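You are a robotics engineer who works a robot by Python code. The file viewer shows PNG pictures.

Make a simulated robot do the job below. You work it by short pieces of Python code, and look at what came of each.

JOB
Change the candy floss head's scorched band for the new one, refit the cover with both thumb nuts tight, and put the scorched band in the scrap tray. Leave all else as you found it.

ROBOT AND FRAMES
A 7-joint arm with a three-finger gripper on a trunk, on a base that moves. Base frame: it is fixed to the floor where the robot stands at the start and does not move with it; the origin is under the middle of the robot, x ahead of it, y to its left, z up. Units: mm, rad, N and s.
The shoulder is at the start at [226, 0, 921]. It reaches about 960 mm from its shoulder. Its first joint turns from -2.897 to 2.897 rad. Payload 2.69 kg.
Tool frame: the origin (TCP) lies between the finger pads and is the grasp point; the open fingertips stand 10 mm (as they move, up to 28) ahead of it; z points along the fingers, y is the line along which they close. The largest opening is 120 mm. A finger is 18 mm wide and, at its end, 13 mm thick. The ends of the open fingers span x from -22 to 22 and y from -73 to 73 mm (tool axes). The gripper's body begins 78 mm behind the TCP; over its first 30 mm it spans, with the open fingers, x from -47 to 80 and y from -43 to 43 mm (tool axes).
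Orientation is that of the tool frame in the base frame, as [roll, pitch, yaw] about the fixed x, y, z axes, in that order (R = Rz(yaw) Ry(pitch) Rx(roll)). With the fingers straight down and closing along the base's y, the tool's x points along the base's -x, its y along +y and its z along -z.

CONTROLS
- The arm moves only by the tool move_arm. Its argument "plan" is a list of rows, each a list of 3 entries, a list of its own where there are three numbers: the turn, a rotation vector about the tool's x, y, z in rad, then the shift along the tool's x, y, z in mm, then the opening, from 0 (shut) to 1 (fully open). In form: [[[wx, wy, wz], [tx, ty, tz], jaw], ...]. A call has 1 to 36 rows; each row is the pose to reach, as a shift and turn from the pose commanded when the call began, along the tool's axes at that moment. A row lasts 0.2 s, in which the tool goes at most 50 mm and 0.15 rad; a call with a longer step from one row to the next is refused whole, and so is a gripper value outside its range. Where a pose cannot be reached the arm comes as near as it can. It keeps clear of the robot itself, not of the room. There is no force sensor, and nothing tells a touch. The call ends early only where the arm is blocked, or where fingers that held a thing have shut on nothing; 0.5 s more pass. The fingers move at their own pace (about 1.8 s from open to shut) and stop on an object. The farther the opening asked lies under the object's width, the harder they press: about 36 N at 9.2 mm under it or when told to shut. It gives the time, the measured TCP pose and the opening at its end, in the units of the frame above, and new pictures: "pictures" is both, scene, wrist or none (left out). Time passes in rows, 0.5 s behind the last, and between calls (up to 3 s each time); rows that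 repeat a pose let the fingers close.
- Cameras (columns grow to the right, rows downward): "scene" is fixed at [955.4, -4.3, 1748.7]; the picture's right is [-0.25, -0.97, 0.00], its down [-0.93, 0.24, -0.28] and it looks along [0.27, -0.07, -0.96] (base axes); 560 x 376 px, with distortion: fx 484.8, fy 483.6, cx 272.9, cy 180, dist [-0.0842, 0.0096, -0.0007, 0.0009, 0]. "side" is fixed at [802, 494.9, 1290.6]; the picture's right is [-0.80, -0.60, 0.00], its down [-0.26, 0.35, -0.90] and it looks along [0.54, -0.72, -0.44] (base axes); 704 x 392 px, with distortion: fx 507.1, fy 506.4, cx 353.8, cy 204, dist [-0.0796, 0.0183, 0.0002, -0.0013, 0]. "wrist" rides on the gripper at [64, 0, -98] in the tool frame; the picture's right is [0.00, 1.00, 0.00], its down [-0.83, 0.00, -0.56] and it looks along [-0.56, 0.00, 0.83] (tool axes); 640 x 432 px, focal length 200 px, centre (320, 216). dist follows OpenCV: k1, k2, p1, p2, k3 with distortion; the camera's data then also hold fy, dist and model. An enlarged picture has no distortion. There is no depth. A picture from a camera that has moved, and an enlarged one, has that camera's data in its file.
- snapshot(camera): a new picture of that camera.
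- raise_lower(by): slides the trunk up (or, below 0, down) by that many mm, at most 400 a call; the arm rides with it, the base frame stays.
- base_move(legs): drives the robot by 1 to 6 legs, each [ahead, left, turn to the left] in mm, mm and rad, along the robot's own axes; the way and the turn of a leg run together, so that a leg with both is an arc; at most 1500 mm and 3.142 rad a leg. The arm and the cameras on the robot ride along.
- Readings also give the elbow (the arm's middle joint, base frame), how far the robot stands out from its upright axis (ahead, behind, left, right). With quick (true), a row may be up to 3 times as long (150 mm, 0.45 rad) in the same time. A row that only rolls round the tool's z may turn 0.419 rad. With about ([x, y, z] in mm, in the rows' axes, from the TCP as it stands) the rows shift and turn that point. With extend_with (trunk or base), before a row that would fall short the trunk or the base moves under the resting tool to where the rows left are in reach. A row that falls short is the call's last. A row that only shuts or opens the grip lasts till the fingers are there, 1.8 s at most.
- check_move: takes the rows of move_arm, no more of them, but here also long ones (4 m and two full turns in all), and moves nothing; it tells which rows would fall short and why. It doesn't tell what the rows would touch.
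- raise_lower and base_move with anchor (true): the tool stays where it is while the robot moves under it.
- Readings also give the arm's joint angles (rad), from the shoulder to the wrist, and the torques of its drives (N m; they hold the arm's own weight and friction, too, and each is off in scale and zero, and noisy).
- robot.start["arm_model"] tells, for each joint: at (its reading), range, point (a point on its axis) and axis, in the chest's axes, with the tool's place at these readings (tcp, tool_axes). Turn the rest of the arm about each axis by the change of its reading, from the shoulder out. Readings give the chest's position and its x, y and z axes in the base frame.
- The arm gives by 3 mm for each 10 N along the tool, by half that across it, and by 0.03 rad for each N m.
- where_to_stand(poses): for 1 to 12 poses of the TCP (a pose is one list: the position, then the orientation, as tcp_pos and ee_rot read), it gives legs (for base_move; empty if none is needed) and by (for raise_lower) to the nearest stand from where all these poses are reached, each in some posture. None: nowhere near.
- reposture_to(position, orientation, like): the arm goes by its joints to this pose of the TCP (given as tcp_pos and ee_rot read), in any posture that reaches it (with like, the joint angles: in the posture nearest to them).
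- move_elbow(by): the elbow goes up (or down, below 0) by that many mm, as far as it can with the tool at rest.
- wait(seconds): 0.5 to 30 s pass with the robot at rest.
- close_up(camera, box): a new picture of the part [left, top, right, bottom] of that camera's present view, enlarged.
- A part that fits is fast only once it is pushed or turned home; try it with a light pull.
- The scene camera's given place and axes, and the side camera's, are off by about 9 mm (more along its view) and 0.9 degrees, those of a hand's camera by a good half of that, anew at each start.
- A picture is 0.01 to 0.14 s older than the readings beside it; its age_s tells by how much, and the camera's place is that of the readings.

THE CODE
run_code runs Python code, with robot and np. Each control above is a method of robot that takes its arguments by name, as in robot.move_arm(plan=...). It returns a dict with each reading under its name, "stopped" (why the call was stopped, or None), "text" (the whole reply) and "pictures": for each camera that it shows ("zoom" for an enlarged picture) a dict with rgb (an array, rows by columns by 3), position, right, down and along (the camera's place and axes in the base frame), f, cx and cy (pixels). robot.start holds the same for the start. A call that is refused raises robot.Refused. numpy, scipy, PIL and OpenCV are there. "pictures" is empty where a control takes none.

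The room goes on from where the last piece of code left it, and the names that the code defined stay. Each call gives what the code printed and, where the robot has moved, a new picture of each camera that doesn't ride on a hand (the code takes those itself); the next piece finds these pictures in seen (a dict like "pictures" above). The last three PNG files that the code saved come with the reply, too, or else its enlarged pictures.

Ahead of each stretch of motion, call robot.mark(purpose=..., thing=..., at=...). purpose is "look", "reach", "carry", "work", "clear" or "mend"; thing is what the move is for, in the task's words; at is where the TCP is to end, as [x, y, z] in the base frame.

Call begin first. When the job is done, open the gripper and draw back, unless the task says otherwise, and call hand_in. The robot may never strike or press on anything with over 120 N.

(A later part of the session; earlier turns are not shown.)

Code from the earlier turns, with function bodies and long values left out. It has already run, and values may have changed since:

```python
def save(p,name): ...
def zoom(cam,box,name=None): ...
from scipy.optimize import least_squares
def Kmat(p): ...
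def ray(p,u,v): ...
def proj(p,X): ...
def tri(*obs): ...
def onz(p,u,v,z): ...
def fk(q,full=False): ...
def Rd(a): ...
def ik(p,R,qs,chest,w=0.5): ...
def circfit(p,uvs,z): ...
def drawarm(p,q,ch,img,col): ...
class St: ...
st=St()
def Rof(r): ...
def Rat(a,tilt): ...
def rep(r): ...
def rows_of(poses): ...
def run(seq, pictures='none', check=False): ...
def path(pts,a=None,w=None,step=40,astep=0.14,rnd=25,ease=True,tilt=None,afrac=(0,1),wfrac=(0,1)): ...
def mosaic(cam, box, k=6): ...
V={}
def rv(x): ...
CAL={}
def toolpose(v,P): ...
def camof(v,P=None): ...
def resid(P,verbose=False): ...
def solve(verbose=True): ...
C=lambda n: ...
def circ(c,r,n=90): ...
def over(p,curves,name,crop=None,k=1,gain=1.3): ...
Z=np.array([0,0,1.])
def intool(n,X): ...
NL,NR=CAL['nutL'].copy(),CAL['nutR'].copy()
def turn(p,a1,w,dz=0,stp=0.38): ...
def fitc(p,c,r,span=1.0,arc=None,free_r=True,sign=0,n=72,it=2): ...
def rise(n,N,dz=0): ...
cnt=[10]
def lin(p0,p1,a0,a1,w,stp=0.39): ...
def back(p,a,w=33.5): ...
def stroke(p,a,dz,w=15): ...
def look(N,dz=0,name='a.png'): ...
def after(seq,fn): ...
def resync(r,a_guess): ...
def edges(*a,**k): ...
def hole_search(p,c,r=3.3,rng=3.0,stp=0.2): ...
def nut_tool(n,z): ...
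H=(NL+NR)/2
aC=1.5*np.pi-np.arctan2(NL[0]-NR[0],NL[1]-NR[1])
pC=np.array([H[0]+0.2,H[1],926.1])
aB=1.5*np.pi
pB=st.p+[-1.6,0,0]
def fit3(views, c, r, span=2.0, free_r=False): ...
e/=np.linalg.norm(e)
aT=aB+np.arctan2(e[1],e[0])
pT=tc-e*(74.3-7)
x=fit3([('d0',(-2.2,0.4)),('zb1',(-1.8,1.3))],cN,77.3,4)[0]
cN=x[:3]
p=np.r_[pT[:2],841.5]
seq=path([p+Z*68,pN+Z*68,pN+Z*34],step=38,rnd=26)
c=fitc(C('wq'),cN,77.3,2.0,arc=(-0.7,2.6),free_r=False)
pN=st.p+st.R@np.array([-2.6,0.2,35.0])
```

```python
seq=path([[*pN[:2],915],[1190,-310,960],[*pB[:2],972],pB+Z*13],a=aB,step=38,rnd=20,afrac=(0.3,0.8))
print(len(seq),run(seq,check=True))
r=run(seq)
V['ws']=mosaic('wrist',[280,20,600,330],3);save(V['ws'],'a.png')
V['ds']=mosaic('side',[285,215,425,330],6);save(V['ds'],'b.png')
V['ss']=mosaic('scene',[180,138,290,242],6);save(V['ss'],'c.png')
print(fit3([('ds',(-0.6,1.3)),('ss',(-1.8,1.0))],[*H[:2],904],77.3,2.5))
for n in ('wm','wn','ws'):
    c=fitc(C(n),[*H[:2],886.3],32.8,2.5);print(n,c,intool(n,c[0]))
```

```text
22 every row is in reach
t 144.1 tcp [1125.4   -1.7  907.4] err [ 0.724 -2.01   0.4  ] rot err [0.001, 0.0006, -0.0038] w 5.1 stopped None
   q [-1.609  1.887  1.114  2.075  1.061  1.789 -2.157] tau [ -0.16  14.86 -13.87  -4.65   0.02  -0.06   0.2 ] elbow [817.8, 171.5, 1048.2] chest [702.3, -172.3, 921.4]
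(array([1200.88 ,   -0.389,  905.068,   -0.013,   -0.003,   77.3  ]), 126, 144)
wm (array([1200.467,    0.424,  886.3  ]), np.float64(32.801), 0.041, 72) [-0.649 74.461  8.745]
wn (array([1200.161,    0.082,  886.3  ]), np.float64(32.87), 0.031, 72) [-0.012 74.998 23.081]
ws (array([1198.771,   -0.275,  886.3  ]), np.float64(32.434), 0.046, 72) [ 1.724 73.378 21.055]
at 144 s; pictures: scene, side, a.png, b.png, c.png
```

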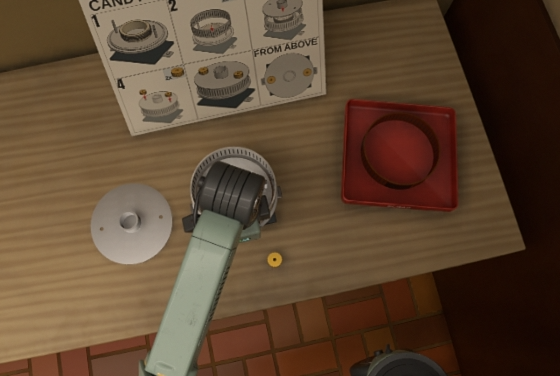

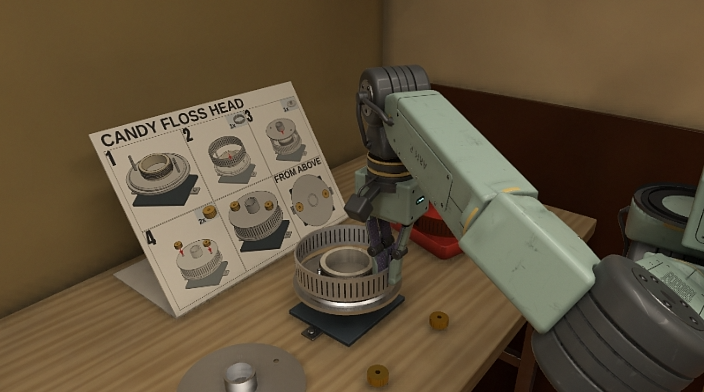

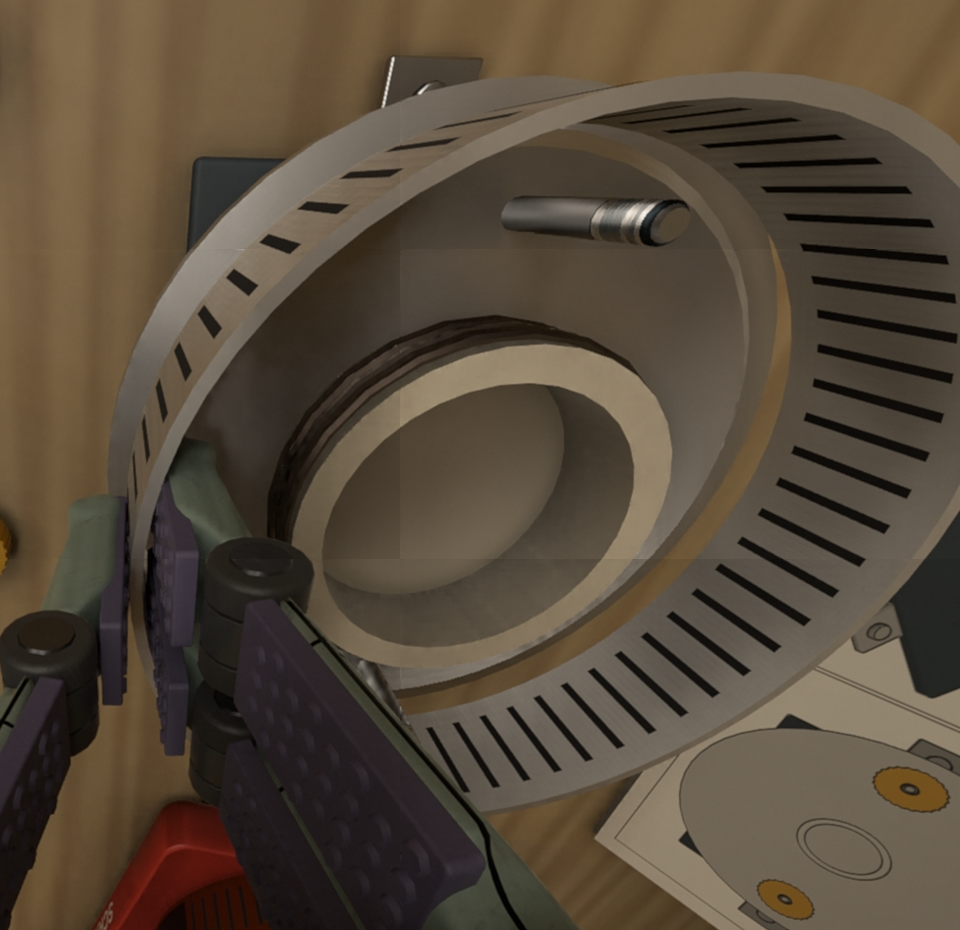

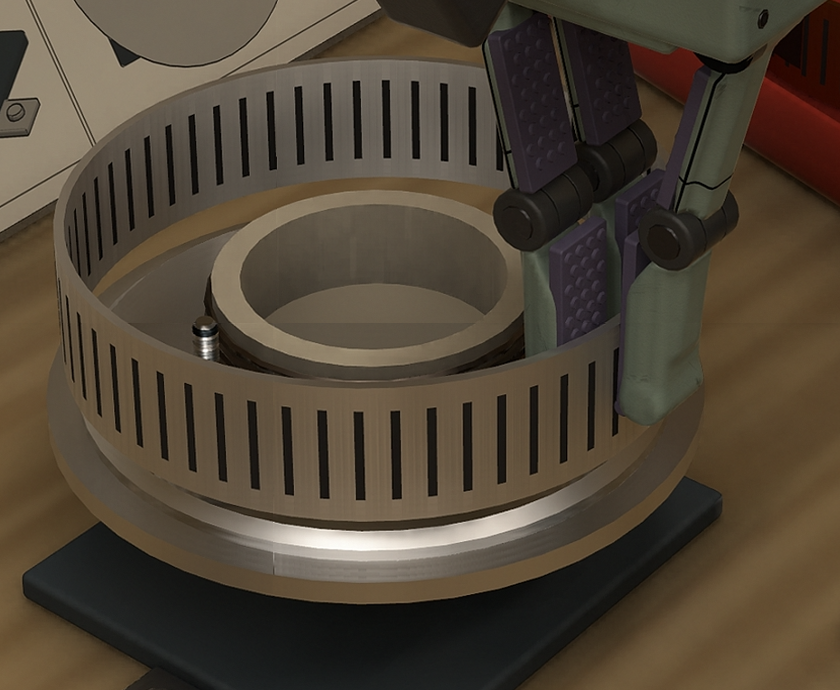

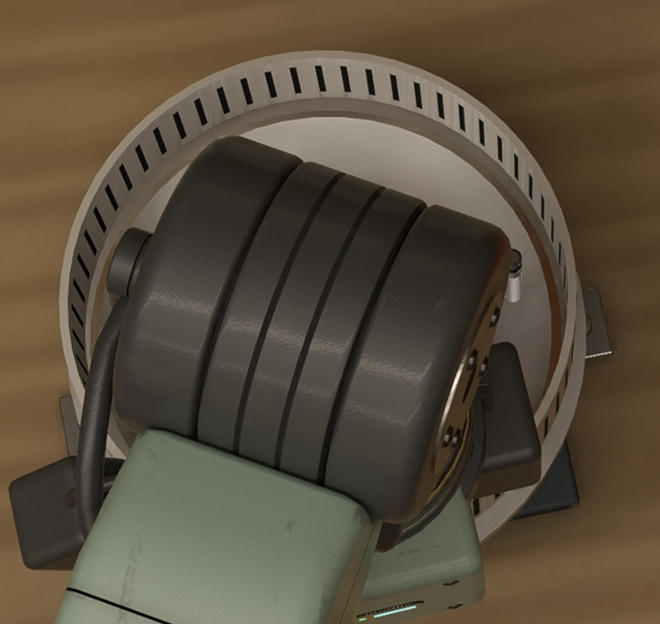

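```python
p=st.p+[-0.5,0.7,-14.6]
robot.mark(purpose='work',thing='new band',at=p.tolist())
r=run([(p+Z*z,aB,0) for z in (10,6.5,4,2,0)])
V['dt']=mosaic('side',[285,215,425,330],6);save(V['dt'],'b.png')
V['st']=mosaic('scene',[180,138,290,242],6)
print(fit3([('dt',(-0.6,1.3)),('st',(-1.8,1.0))],[*H[:2],892.2],77.3,1.5))
```

```text
t 145.4 tcp [1125.     0.9  895.1] err [ 0.824 -0.11   2.7  ] rot err [0.002, -0.0026, 0.0032] w 5.1 stopped None
   q [-1.621  1.868  1.134  2.103  1.086  1.768 -2.162] tau [  0.41  13.54 -10.99  -3.16   0.     0.01   0.11] elbow [813.8, 168.6, 1043.1] chest [702.1, -172.4, 921.5]
(array([1199.29 ,    1.258,  892.026,   -0.005,    0.   ,   77.3  ]), 84, 87)
at 145 s; pictures: scene, side, b.png
```

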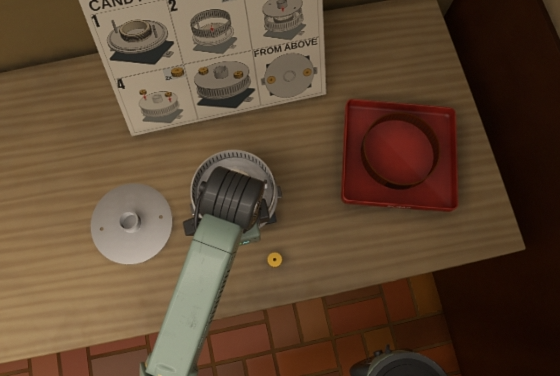

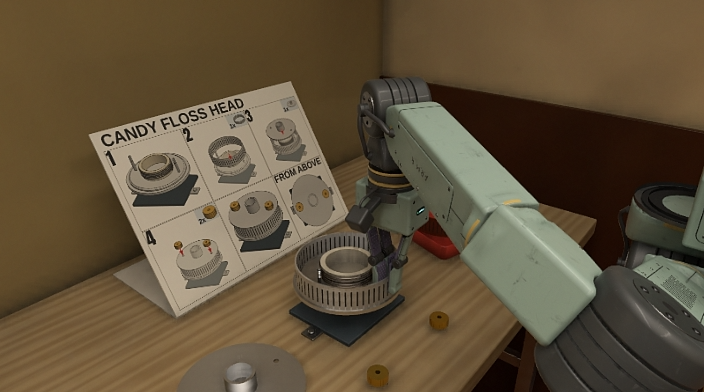

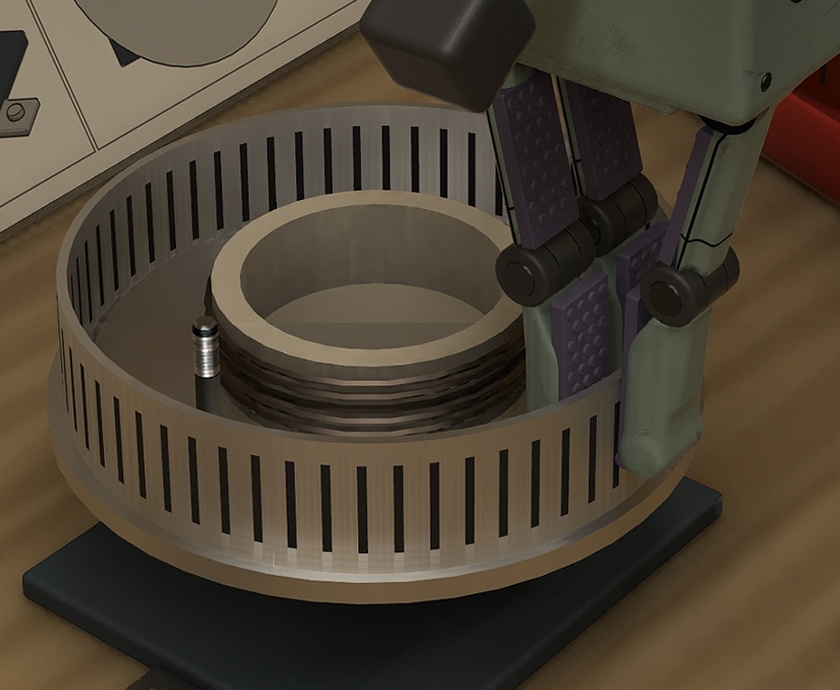

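```python
p=st.p+[0.9,-0.9,1.2]
robot.mark(purpose='clear',thing='new band',at=(p+Z*40).tolist())
r=run([(p,aB,0),(p,aB,22),(p+Z*12,aB,22),(p+Z*36,aB,22)])
ck=fitc(C('wk'),hole_search(C('wk'),np.array([1205,212,829.]),16.4,4,0.3),16.4,0.8);print(ck)
gC=np.array([1205,212.3,835.6])
robot.mark(purpose='reach',thing='cover',at=gC.tolist())
r=run(path([p+Z*62,[1200,200,945],gC+Z*50,gC],a=aC,w=52,step=34,rnd=28))
V['wu']=mosaic('wrist',[278,60,373,270],6);save(V['wu'],'a.png')
V['su']=mosaic('scene',[180,138,290,242],6);save(V['su'],'b.png')
print('band',fitc(C('su'),[*H[:2],892.1],77.3,1.5,arc=(-1.5,1.3)))
def cover_tool(n,dz=31.3):
    tp,R=toolpose(V[n],CAL);p=C(n);out=[]
    for X,r,rg in [([0,0,dz-24.6],16.4,3),([59.9,0,dz],3.75,3),([-59.9,0,dz],3.75,3)]:
        c=tp+R@np.array(X);c,rr,e_,k=fitc(p,hole_search(p,c,r,rg,0.25),r,0.6);out.append(intool(n,c));print('  ',n,out[-1],rr,k,proj(p,c)[0])
    print('   yaw in tool',np.arctan2(out[1][1]-out[2][1],out[1][0]-out[2][0]))
    return out
ref=cover_tool('wi');cur=cover_tool('wu')
```

```text
t 146.9 tcp [1124.3    1.3  929.8] err [-0.776  1.19   0.2  ] rot err [0.001, 0.0016, 0.0022] w 21.9 stopped None
   q [-1.611  1.918  1.08   2.035  1.025  1.817 -2.149] tau [  0.24  14.84 -13.31  -4.85   0.05   0.04   0.24] elbow [820.1, 162.1, 1059.5] chest [702.3, -172.3, 921.3]
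(array([1204.957,  214.144,  829.   ]), np.float64(16.149), 0.012, 70)
t 149.8 tcp [1204.7  213.8  836.5] err [-0.3  1.5  0.9] rot err [-0.001, 0.0017, 0.0059] w 51.9 stopped None
   q [-1.527  1.787  1.414  1.494  1.361  1.742 -1.545] tau [ -0.34  21.66 -16.1   -1.29  -0.1   -0.14   0.23] elbow [850.9, 177.8, 1002.2] chest [702.7, -171.6, 921.4]
band (array([1199.774,    1.253,  892.1  ]), np.float64(77.297), 0.021, 72)
   wi [ 0.514 -0.281  6.698] 16.464 72 [292.257 908.233]
   wi [60.771 -0.211 31.295] 3.803 69 [292.926 200.822]
   wi [-58.548  -0.214  31.292] 3.805 69 [ 282.473 1161.572]
   yaw in tool 2.9371486155917163e-05
   wu [1.4   0.208 6.695] 16.106 71 [297.223 900.781]
   wu [60.328  0.659 31.298] 3.736 72 [302.437 206.462]
   wu [-57.052  -0.194  31.292] 3.718 71 [ 282.697 1154.039]
   yaw in tool 0.007263210333456527
at 150 s; pictures: scene, side, a.png, b.png
```

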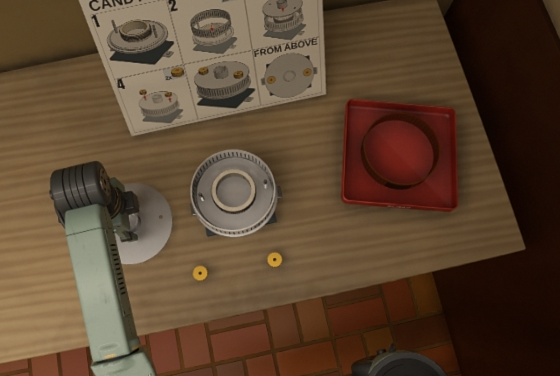

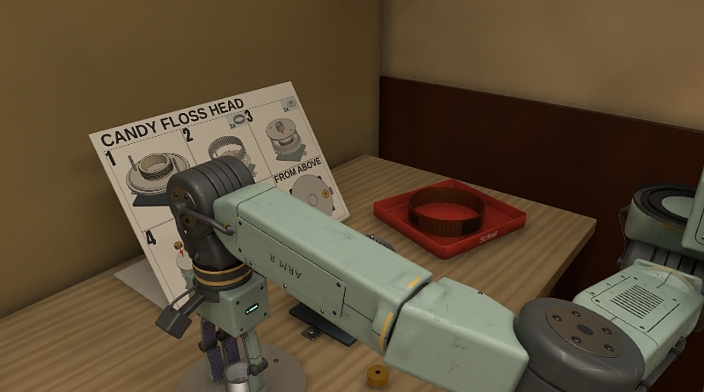

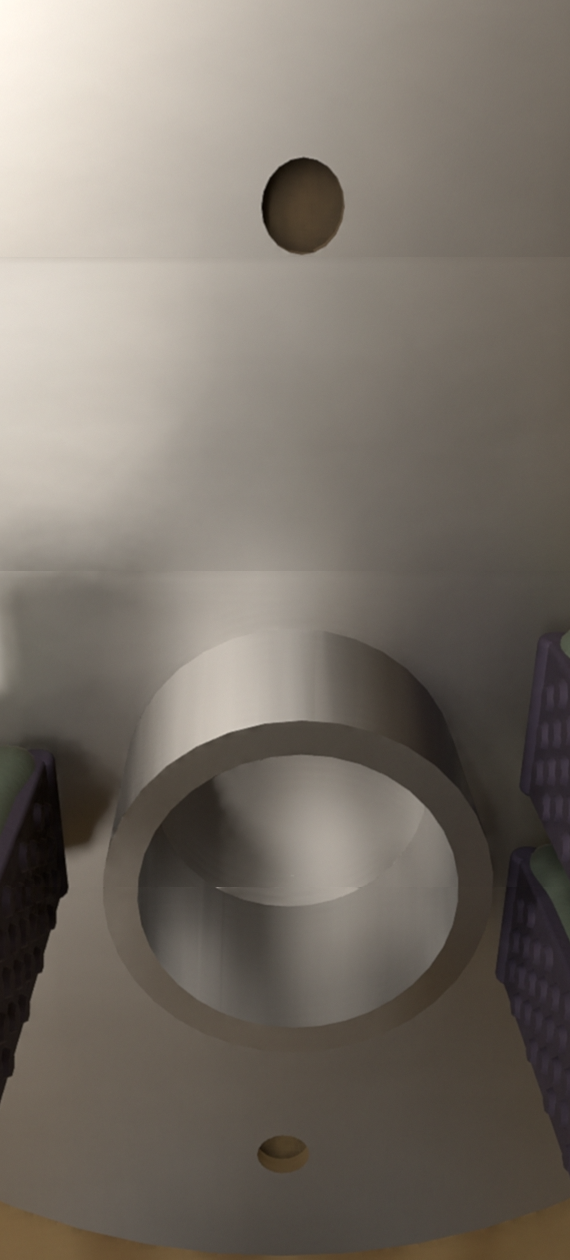

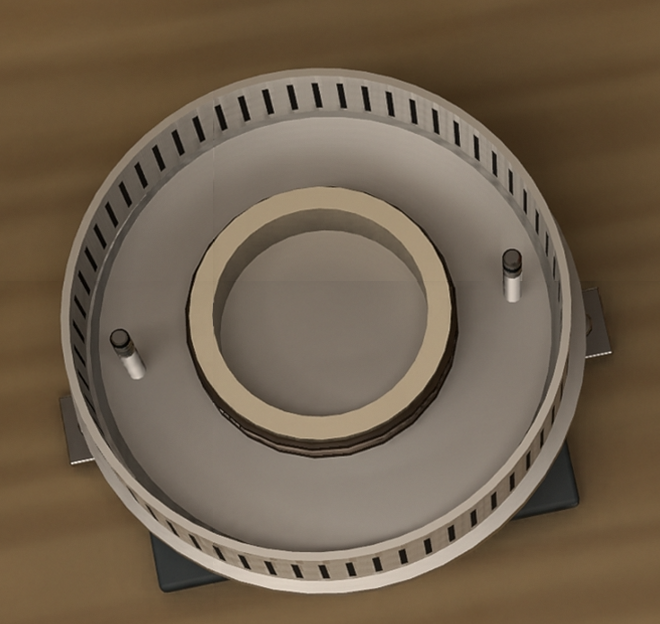

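```python
g=st.p+st.R@np.array([-0.4,0.5,1.8]);a1=aC-0.006
robot.mark(purpose='carry',thing='cover',at=pC.tolist())
pre=[(g,a1,52),(g,a1,28),(g+Z*6,a1,28)]
seq=after(pre,lambda:path([[g[0],g[1],962],pC+Z*36,pC+Z*16],a=aC,step=36,rnd=26))
r=run(seq)
V['wv']=mosaic('wrist',[278,60,373,270],6);save(V['wv'],'a.png')
V['dv']=mosaic('side',[285,200,410,325],6);save(V['dv'],'b.png')
V['sv']=mosaic('scene',[180,138,290,242],6);save(V['sv'],'c.png')
cur=cover_tool('wv')
def holes(dn,sn,z):
    for nm,N in (('L',NL),('R',NR)):
        for n in (dn,sn):
            try:
                p=C(n);c=fitc(p,hole_search(p,np.r_[N[:2],z],3.75,3,0.25),3.75,0.6);print(nm,n,c[0]-[*N[:2],0],c[1:],proj(p,c[0])[0])
            except Exception as ex: print(nm,n,ex)
holes('dv','sv',911)
```

```text
t 153.8 tcp [1201.6    1.6  943.2] err [1.124 1.39  1.1  ] rot err [-0.002, 0.0007, -0.0031] w 38.1 stopped None
   q [-1.405  1.97   1.194  1.792  1.08   1.819 -2.059] tau [ -0.26  16.2  -15.48  -4.35  -0.06  -0.14   0.26] elbow [886.8, 146.6, 1073.8] chest [703.8, -171.7, 922.1]
   wv [ 1.522 -0.255  6.694] 16.402 72 [292.643 899.793]
   wv [61.508 -0.374 31.294] 3.786 70 [291.228 191.269]
   wv [-57.556  -0.116  31.291] 3.777 72 [ 283.205 1156.588]
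   yaw in tool -0.002162390611408976
L dv [  3.002   0.392 911.   ] (np.float64(3.82), 0.05, 52) [192.215 377.392]
L sv [ -3.171  -0.853 911.   ] (np.float64(3.597), 0.093, 34) [120.284 339.876]
R dv [  3.018  -0.209 911.   ] (np.float64(3.873), 0.064, 64) [514.066 177.56 ]
R sv [  1.829   2.369 911.   ] (np.float64(3.813), 0.026, 72) [502.988 245.414]
at 154 s; pictures: scene, side, a.png, b.png, c.png
```

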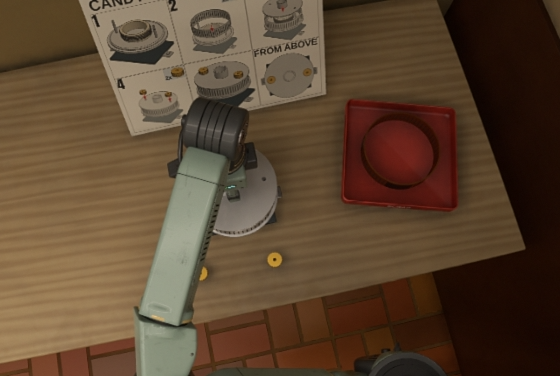

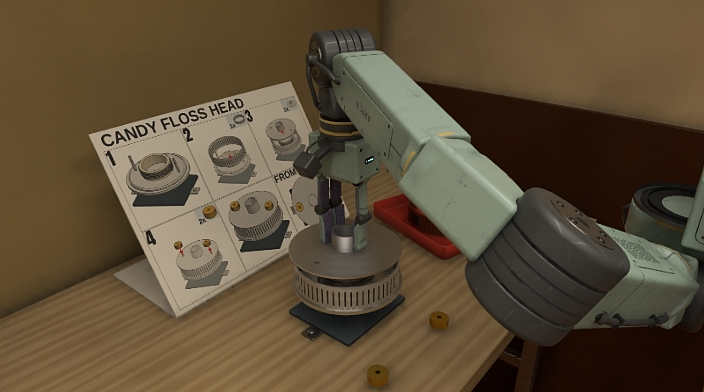

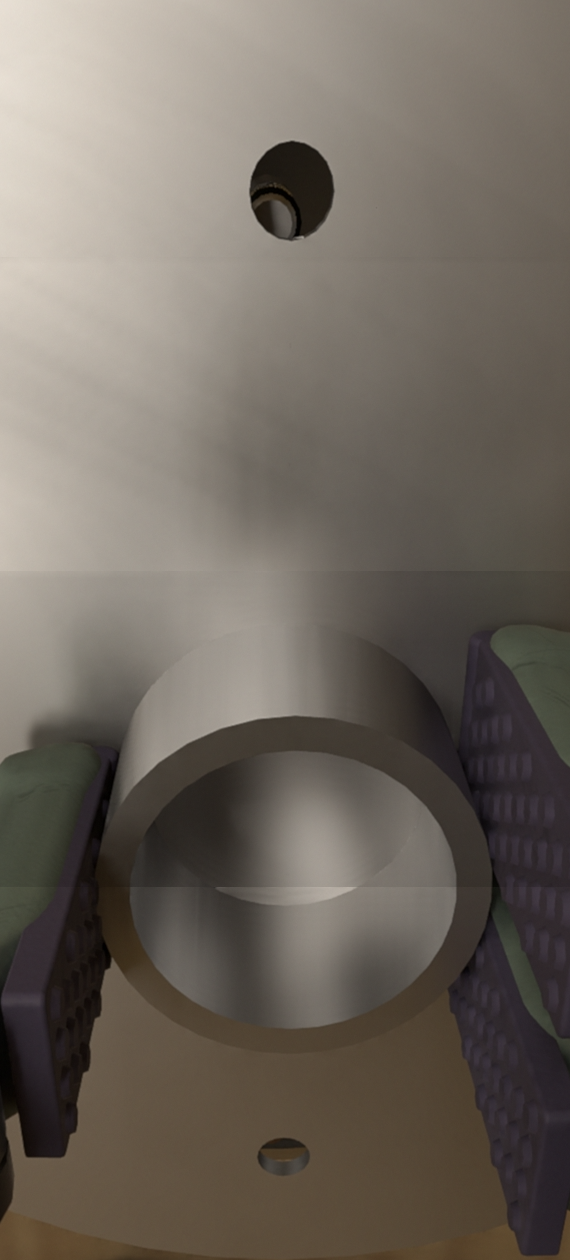

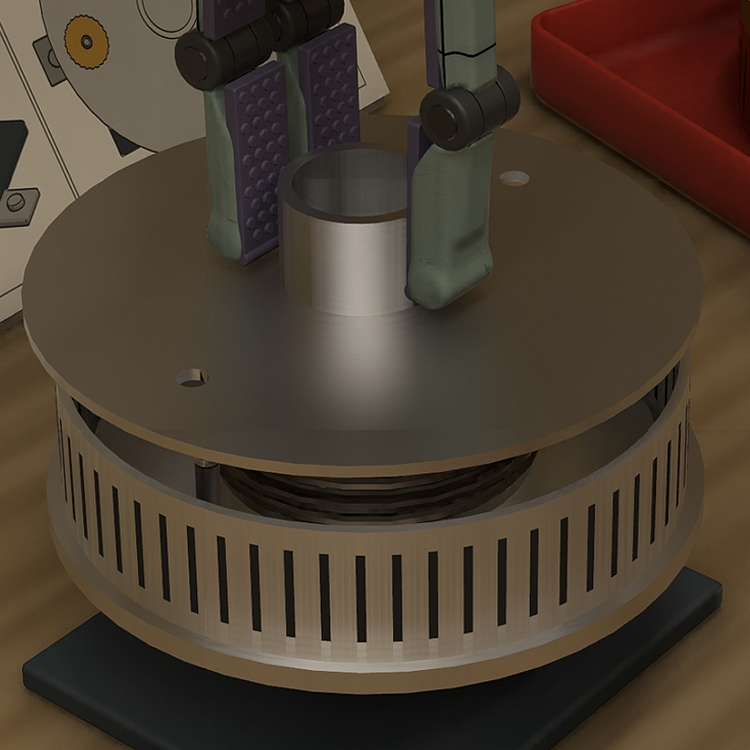

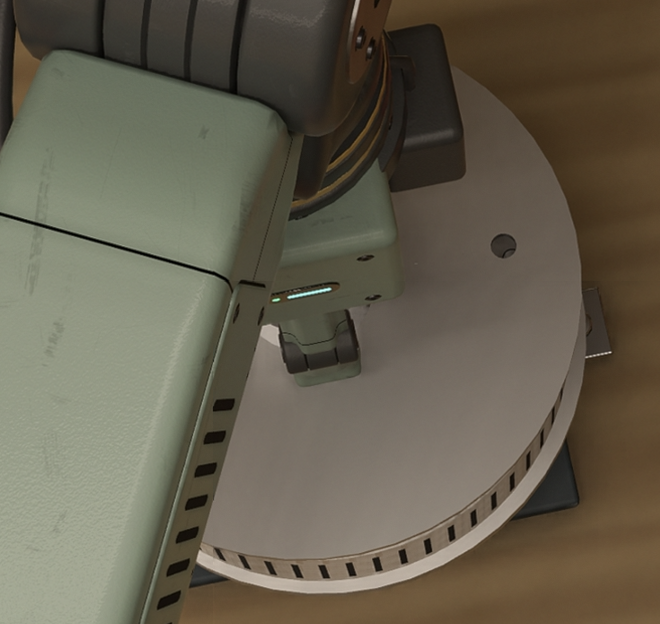

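```python
p=st.p+[-1.55,-2.15,-4.3]
r=run([(p+Z*1.5,aC,28),(p,aC,28)])
V['ww']=mosaic('wrist',[278,60,373,124],6);save(V['ww'],'a.png')
V['dw']=mosaic('side',[285,200,410,325],6);save(V['dw'],'b.png')
V['sw']=mosaic('scene',[230,155,300,205],6)
holes('dw','sw',908)
```

```text
t 154.5 tcp [1198.7    0.   938.7] err [-0.226  1.94   0.9  ] rot err [-0.002, -0.0015, -0.0031] w 38.1 stopped None
   q [-1.412  1.965  1.196  1.812  1.082  1.81  -2.068] tau [ -0.28  16.01 -15.38  -3.88  -0.02  -0.14   0.24] elbow [887.0, 149.6, 1074.0] chest [703.7, -171.8, 922.2]
L dw [ -2.166   2.567 908.   ] (np.float64(3.776), 0.042, 65) [203.486 400.181]
L sw axis 1 is out of bounds for array of dimension 1
R dw [ -2.126   2.871 908.   ] (np.float64(3.778), 0.073, 58) [523.247 198.475]
R sw [ -0.842   0.95  908.   ] (np.float64(3.765), 0.02, 72) [209.772 153.439]
at 155 s; pictures: scene, side, a.png, b.png
```

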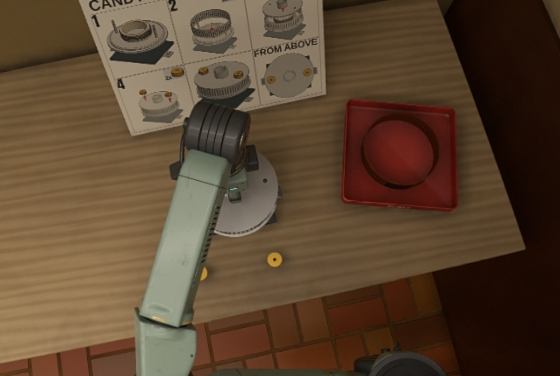

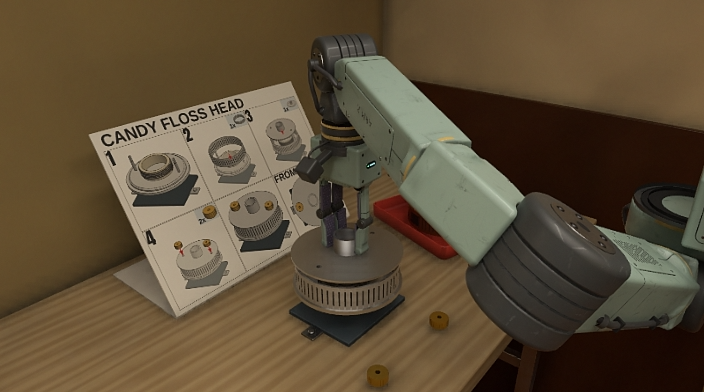

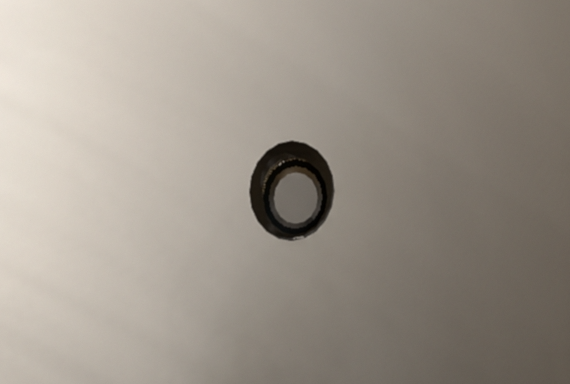

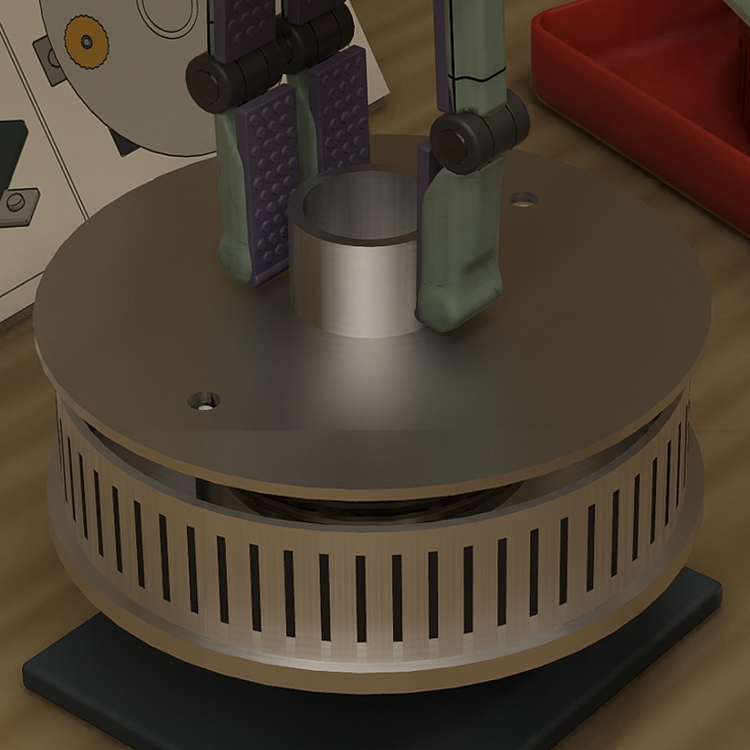

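```python
p=st.p+[0.3,-0.5,-13.2]
r=run([(p+Z*z,aC,28) for z in (11.5,9.5,7,4,2,0)])
V['wx']=mosaic('wrist',[278,60,373,270],6);save(V['wx'],'a.png')
V['dx']=mosaic('side',[285,200,410,325],6);save(V['dx'],'b.png')
V['sx']=mosaic('scene',[180,138,290,242],6)
print(fit3([('de',(-0.4,4.0)),('se',(-3.1,-0.7))],[*H[:2],895],81.7,1.2))
print(fit3([('dx',(-0.4,4.0)),('sx',(-3.1,-0.7))],[*H[:2],895],81.7,1.2))
```

```text
t 156.1 tcp [1199.5   -2.1  926.5] err [0.274 0.34  1.9  ] rot err [-0.002, 0.0007, -0.0031] w 38.1 stopped None
   q [-1.414  1.953  1.211  1.834  1.094  1.791 -2.075] tau [ -0.5   15.5  -13.31  -2.97  -0.41   0.11   0.15] elbow [882.9, 149.7, 1066.9] chest [703.5, -171.9, 922.3]
(array([1200.223,    0.334,  894.968,   -0.002,   -0.001,   81.7  ]), 136, 155)
(array([1199.733,   -0.123,  894.87 ,   -0.002,   -0.   ,   81.7  ]), 138, 152)
at 156 s; pictures: scene, side, a.png, b.png
```

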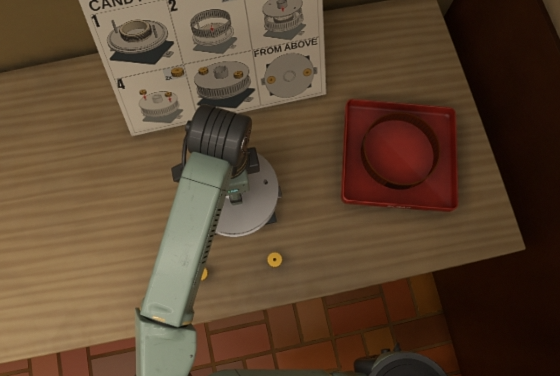

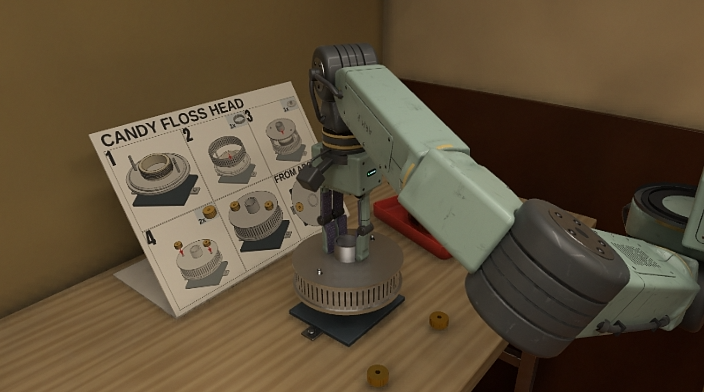

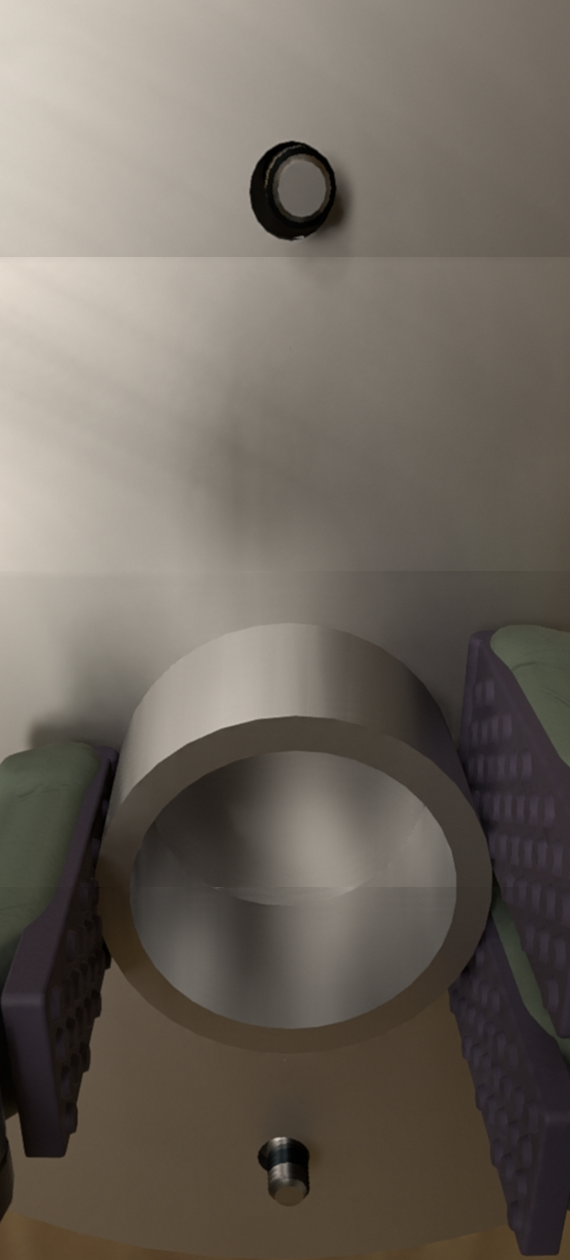

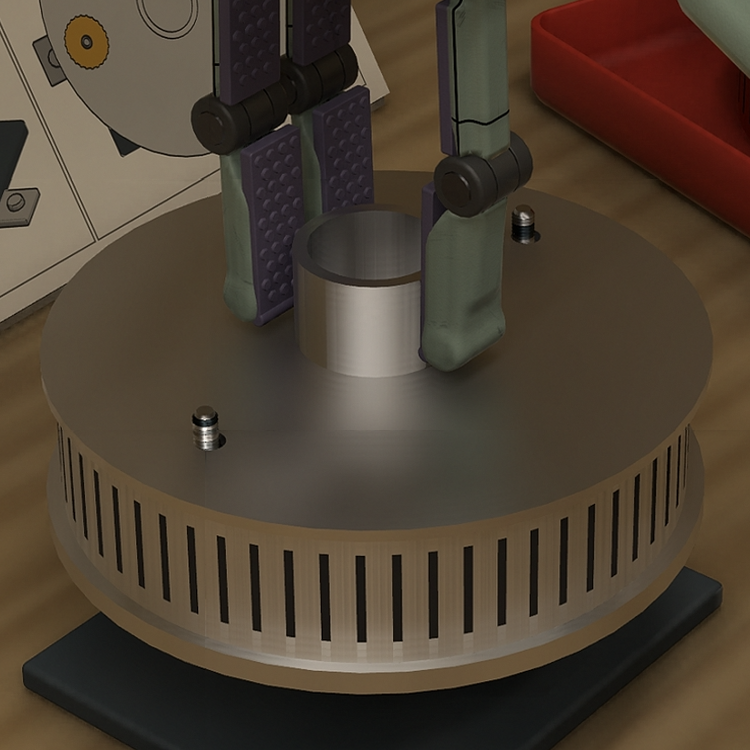

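```python
V['dy']=mosaic('side',[355,300,460,392],6);V['sy']=mosaic('scene',[255,240,295,280],6)
nl=fitc(C('dy'),hole_search(C('dy'),np.array([1074.3,98.8,817.])),3.3,0.6);nr=fitc(C('dy'),hole_search(C('dy'),np.array([1066.3,-44.5,817.])),3.3,0.6)
nr2=fitc(C('sy'),hole_search(C('sy'),np.array([1066.3,-44.5,817.])),3.3,0.6);print(nl,nr,nr2)
p=st.p+[0.6,0.5,1.2]
robot.mark(purpose='clear',thing='cover',at=(p+Z*34).tolist())
r=run([(p,aC,28),(p,aC,52),(p+Z*12,aC,52),(p+Z*32,aC,52)])
g=np.r_[nl[0][:2],833.0]
robot.mark(purpose='reach',thing='left thumb nut',at=g.tolist())
r=run(path([p+Z*44+[-8,6,0],[g[0]+4,g[1]-3,958],g+Z*50,g+Z*20],a=5.35,w=38,step=34,rnd=28,wfrac=(0.2,1)))
V['wy']=mosaic('wrist',[278,150,373,214],6);save(V['wy'],'a.png');nt=nut_tool('wy',817);print(nt)
off=V['wy']['R']@(nt[0]*[1,1,0]);print(off)
```

```text
(array([1074.306,   98.902,  817.   ]), np.float64(3.317), 0.014, 72) (array([1065.851,  -44.694,  817.   ]), np.float64(3.322), 0.024, 72) (array([1066.298,  -45.085,  817.   ]), np.float64(3.267), 0.025, 72)
t 157.5 tcp [1199.2   -2.4  958.7] err [-0.626 -0.46   0.9  ] rot err [-0.002, -0.0015, -0.0031] w 51.7 stopped None
   q [-1.405  1.995  1.173  1.775  1.054  1.834 -2.059] tau [ -0.08  16.16 -13.53  -4.33  -0.03  -0.11   0.19] elbow [887.7, 142.7, 1082.1] chest [703.6, -171.9, 922.2]
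t 160.0 tcp [1075.   100.4  853.4] err [0.694 1.498 0.4  ] rot err [0.0005, -0.0031, -0.0014] w 37.7 stopped None
   q [-1.906  1.871  1.267  2.105  1.154  1.665 -2.468] tau [  0.13  14.46 -14.91  -3.47   0.04  -0.12   0.24] elbow [720.5, 160.6, 1039.1] chest [703.6, -171.9, 922.6]
(array([-1.275, -1.582, 36.402]), np.float64(3.313), array([274.025, 251.62 ]), 72, array([1074.597,   98.381,  817.   ]))
[-0.515 -1.965  0.001]
at 160 s; pictures: scene, side, a.png
```

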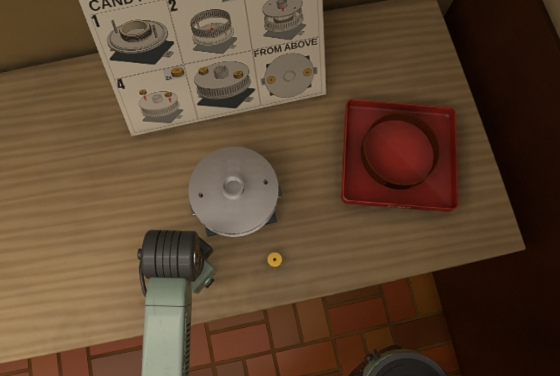

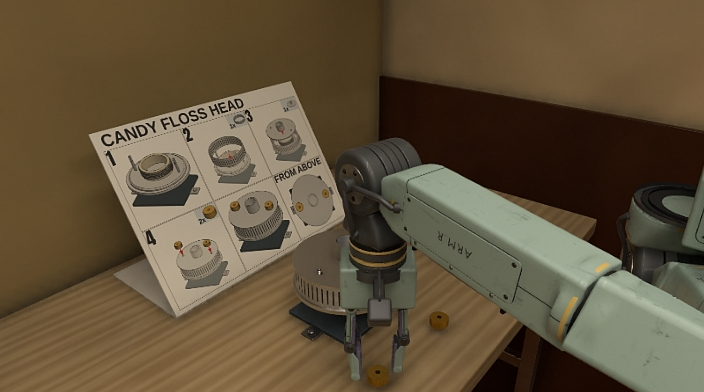

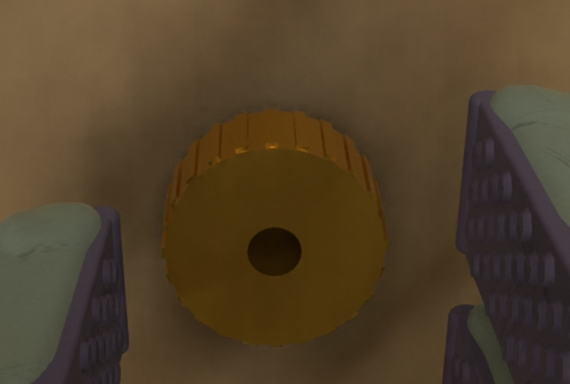

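```python
st.p=st.p+[0.2,1.2,0.5]
g=np.r_[st.p[:2]+off[:2]*0.9,833.0]
r=run([(g+Z*11,5.35,38),(g+Z*3,5.35,38),(g,5.35,38),(g,5.35,15)])
V['wz']=mosaic('wrist',[278,165,373,229],6);nt=nut_tool('wz',817);print(nt)
robot.mark(purpose='carry',thing='left thumb nut',at=[1202,60,931])
aS=5.62;q=np.r_[(NL-Rd(aS)@(nt[0]*[1,1,0]))[:2],939.0]
r=run(after([(g+Z*6,5.35,15)],lambda:path([[g[0]+3,g[1]-2,962],q+Z*22,q],a=aS,step=32,rnd=26)))
def look2(N,dz):
    h=look(N,dz);i=cnt[0];w,d='w%d'%i,'d%d'%i
    c=fitc(C(d),hole_search(C(d),N+Z*dz,3.3,4),3.3,0.6)[0];uvd=proj(C(d),c)[0];nt=nut_tool(w,N[2]+dz)
    X=tri((C(d),*uvd),(C(w),*nt[2]));print('nut - stud: tri',X[0]-N,X[1],'side only',c-N)
    return X[0]-N
look2(NL,12.2)
V['wA']=mosaic('wrist',[200,50,450,300],4);save(V['wA'],'b.png')
V['sA']=mosaic('scene',[170,165,250,220],6);save(V['sA'],'c.png')
```

```text
t 161.8 tcp [1074.1   97.9  832.9] err [ 0.057 -0.433 -0.1  ] rot err [-0.0009, -0.0029, -0.0024] w 25.4 stopped None
   q [-1.909  1.854  1.3    2.136  1.187  1.635 -2.478] tau [ -0.34  14.62 -14.13  -3.76  -0.03  -0.03   0.2 ] elbow [718.7, 167.8, 1030.5] chest [703.6, -171.9, 922.6]
(array([ 0.955,  0.548, 15.897]), np.float64(3.266), array([297.387, 229.073]), 72, array([1074.019,   98.949,  817.   ]))
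t 164.7 tcp [1202.5   58.1  939.2] err [-0.031 -0.985  0.2  ] rot err [-0.0016, 0.0028, 0.0026] w 25.4 stopped None
   q [-1.464  1.965  1.239  1.709  1.117  1.819 -2.845] tau [ -0.44  17.12 -15.05  -3.82   0.09  -0.06   0.21] elbow [871.0, 151.2, 1071.0] chest [703.6, -171.9, 922.5]
d25 rise (array([ 0.24,  0.22, 11.82]), np.float64(3.31), 0.02, 72)
w25 (array([ 0.599,  0.582, 16.534]), np.float64(3.304), array([297.448, 228.991]), 68, array([1202.337,   58.867,  922.663]))
nut - stud: tri [ 1.21  -1.442 10.536] [0.42, 0.42] side only [-0.188  0.726 12.2  ]
at 165 s; pictures: scene, side, a.png, b.png, c.png
```

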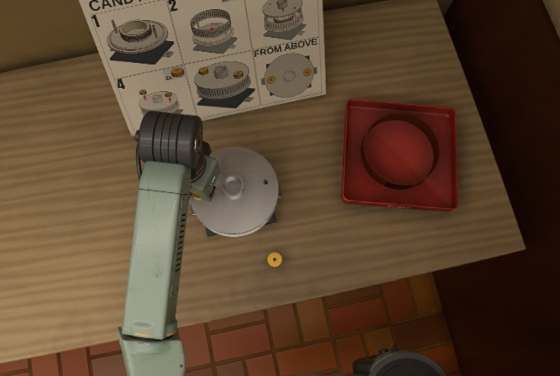

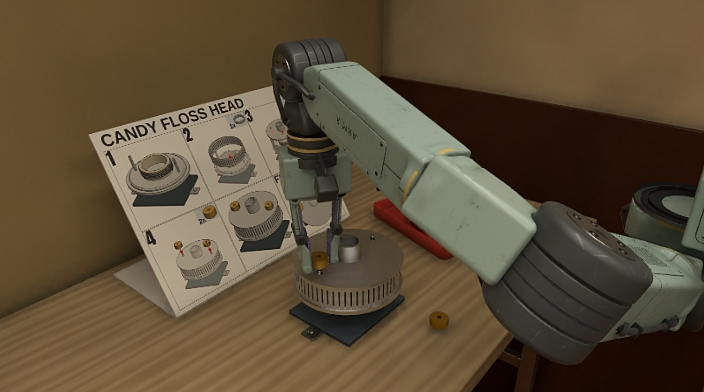

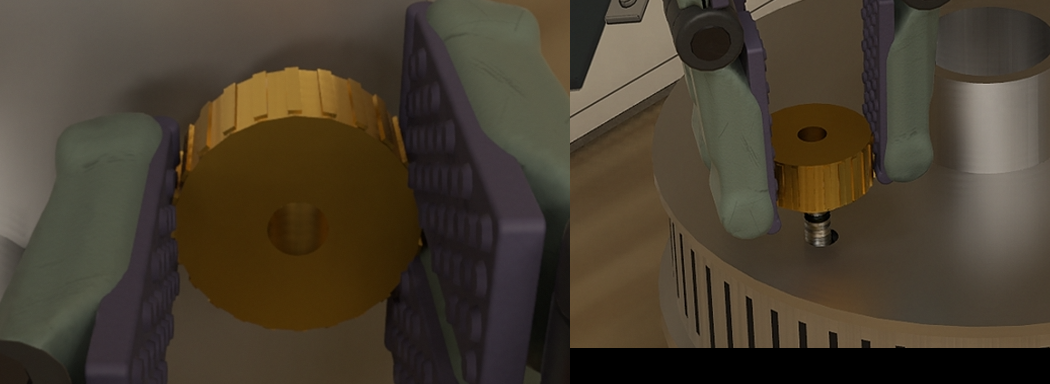

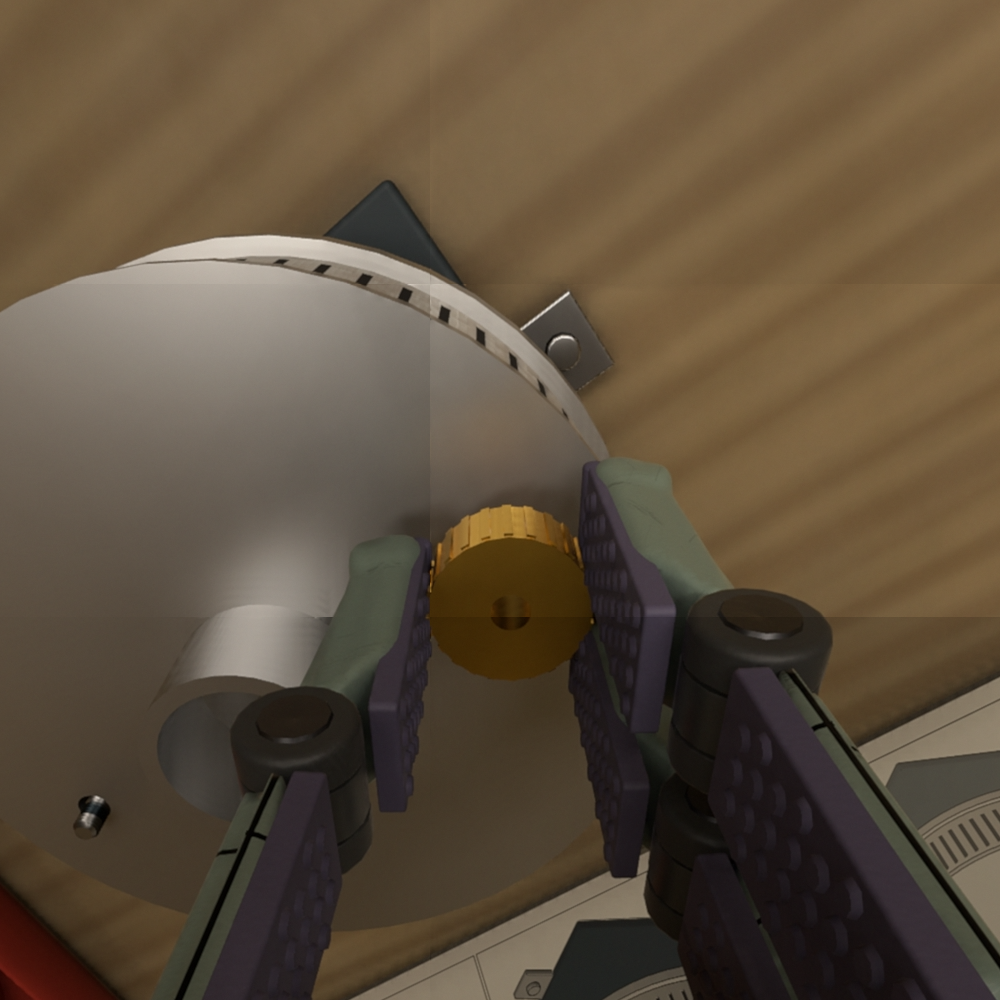

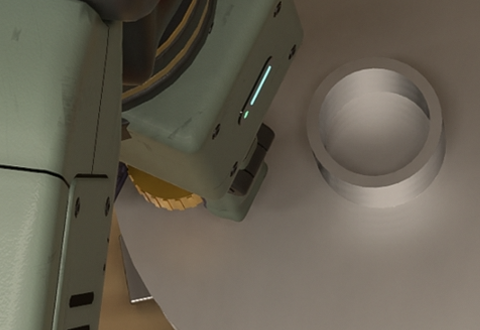

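```python
V['dB']=mosaic('side',[285,200,410,325],6);V['sB']=mosaic('scene',[180,138,290,242],6)
cv_=fit3([('dB',(1.2,4.3)),('sB',(-3.3,-0.7))],[*H[:2],895],81.7,1.5);print(cv_);CC=cv_[0][:3]
nk=fitc(C('sB'),[*CC[:2],919.6],16.44,1.0);print(nk)
def refine(n,circles,pts):
    key=('pose',V[n]['t']);CAL[key]=np.zeros(6)
    for span in (2.0,0.7):
        E=[(edges(C(n),np.array(c,float),r,span,arc,60),c,r) for c,r,arc in circles]
        def f(x):
            P=dict(CAL);P[key]=x;p=camof(V[n],P);out=[]
            for e_,c,r in E: out+=[(np.linalg.norm(onz(p,u,v,c[2])[:2]-c[:2])-r)/0.08 for u,v,_,_ in e_]
            for X,u,v,s in pts: out+=list((proj(p,X)[0]-(u,v))/s)
            return np.r_[out,x/[.8,.8,.8,3,3,3]]
        s=least_squares(f,CAL[key],loss='soft_l1');s=least_squares(f,s.x,loss='cauchy',f_scale=1.5);CAL[key]=s.x
    print('refined',s.x,(np.abs(s.fun)<2).sum(),len(s.fun),s.fun[-6-2*len(pts):-6])
refine('wA',[(CC,81.7,(1.5,3.5)),(CC,81.7,(-1.0,-0.3)),(nk[0],16.44,(2.4,4.8))],[(np.r_[NR[:2],903.1],85,830,1.5),(CAL['pl1'],388,183,4)])
nt=nut_tool('w25',NL[2]+11.5);c=fitc(C('d25'),NL+Z*11.8,3.3,1.0)[0]
X=tri((C('d25'),*proj(C('d25'),c)[0]),(C('w25'),*nt[2]));print(X[0]-NL,X[1],intool('w25',X[0]))
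over(C('wA'),[circ(CC,81.7),circ(nk[0],16.44,30),circ([*NR[:2],903.1],2,10)],'a.png')
```

```text
(array([1199.564,   -0.013,  895.243,    0.001,   -0.003,   81.7  ]), 151, 157)
(array([1199.813,   -0.044,  919.6  ]), np.float64(16.434), 0.016, 71)
refined [ 0.948  0.516 -0.822 -3.725 -8.055  1.156] 115 151 [-2.51   1.906 -1.045 -1.782]
[ 1.292 -0.841 10.91 ] [0.06, 0.06] [ 0.572  0.531 16.62 ]
at 165 s; pictures: a.png
```

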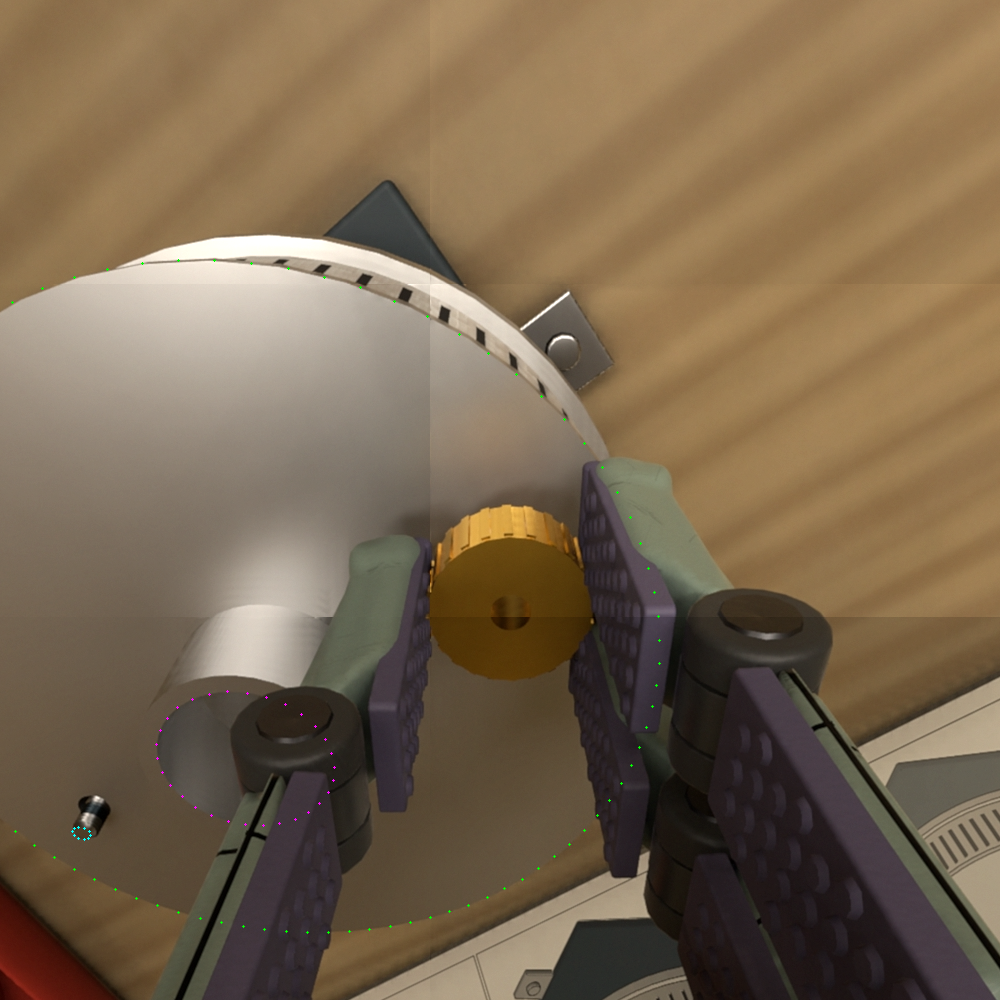

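```python
q=st.p+[-1.0,0.85,0]
r=run([(q-Z*z,aS,15) for z in (1,2,3.2,4.8,6.5,8.2)])
h=look(NL,4.3)
```

```text
t 166.0 tcp [1201.2   58.6  933.2] err [-0.331 -1.335  2.4  ] rot err [-0.0, 0.0016, 0.0026] w 25.2 stopped None
   q [-1.473  1.957  1.244  1.726  1.124  1.806 -2.847] tau [ -0.25  16.32 -13.36  -2.93  -0.39   0.06   0.24] elbow [866.7, 153.3, 1072.2] chest [703.7, -171.8, 922.5]
d26 rise (array([-0.04, -0.04,  4.14]), np.float64(3.314), 0.021, 72)
w26 (array([-0.322,  0.642, 18.215]), np.float64(3.316), array([297.345, 228.642]), 72, array([1201.819,   58.872,  914.983]))
at 166 s; pictures: scene, side, a.png
```

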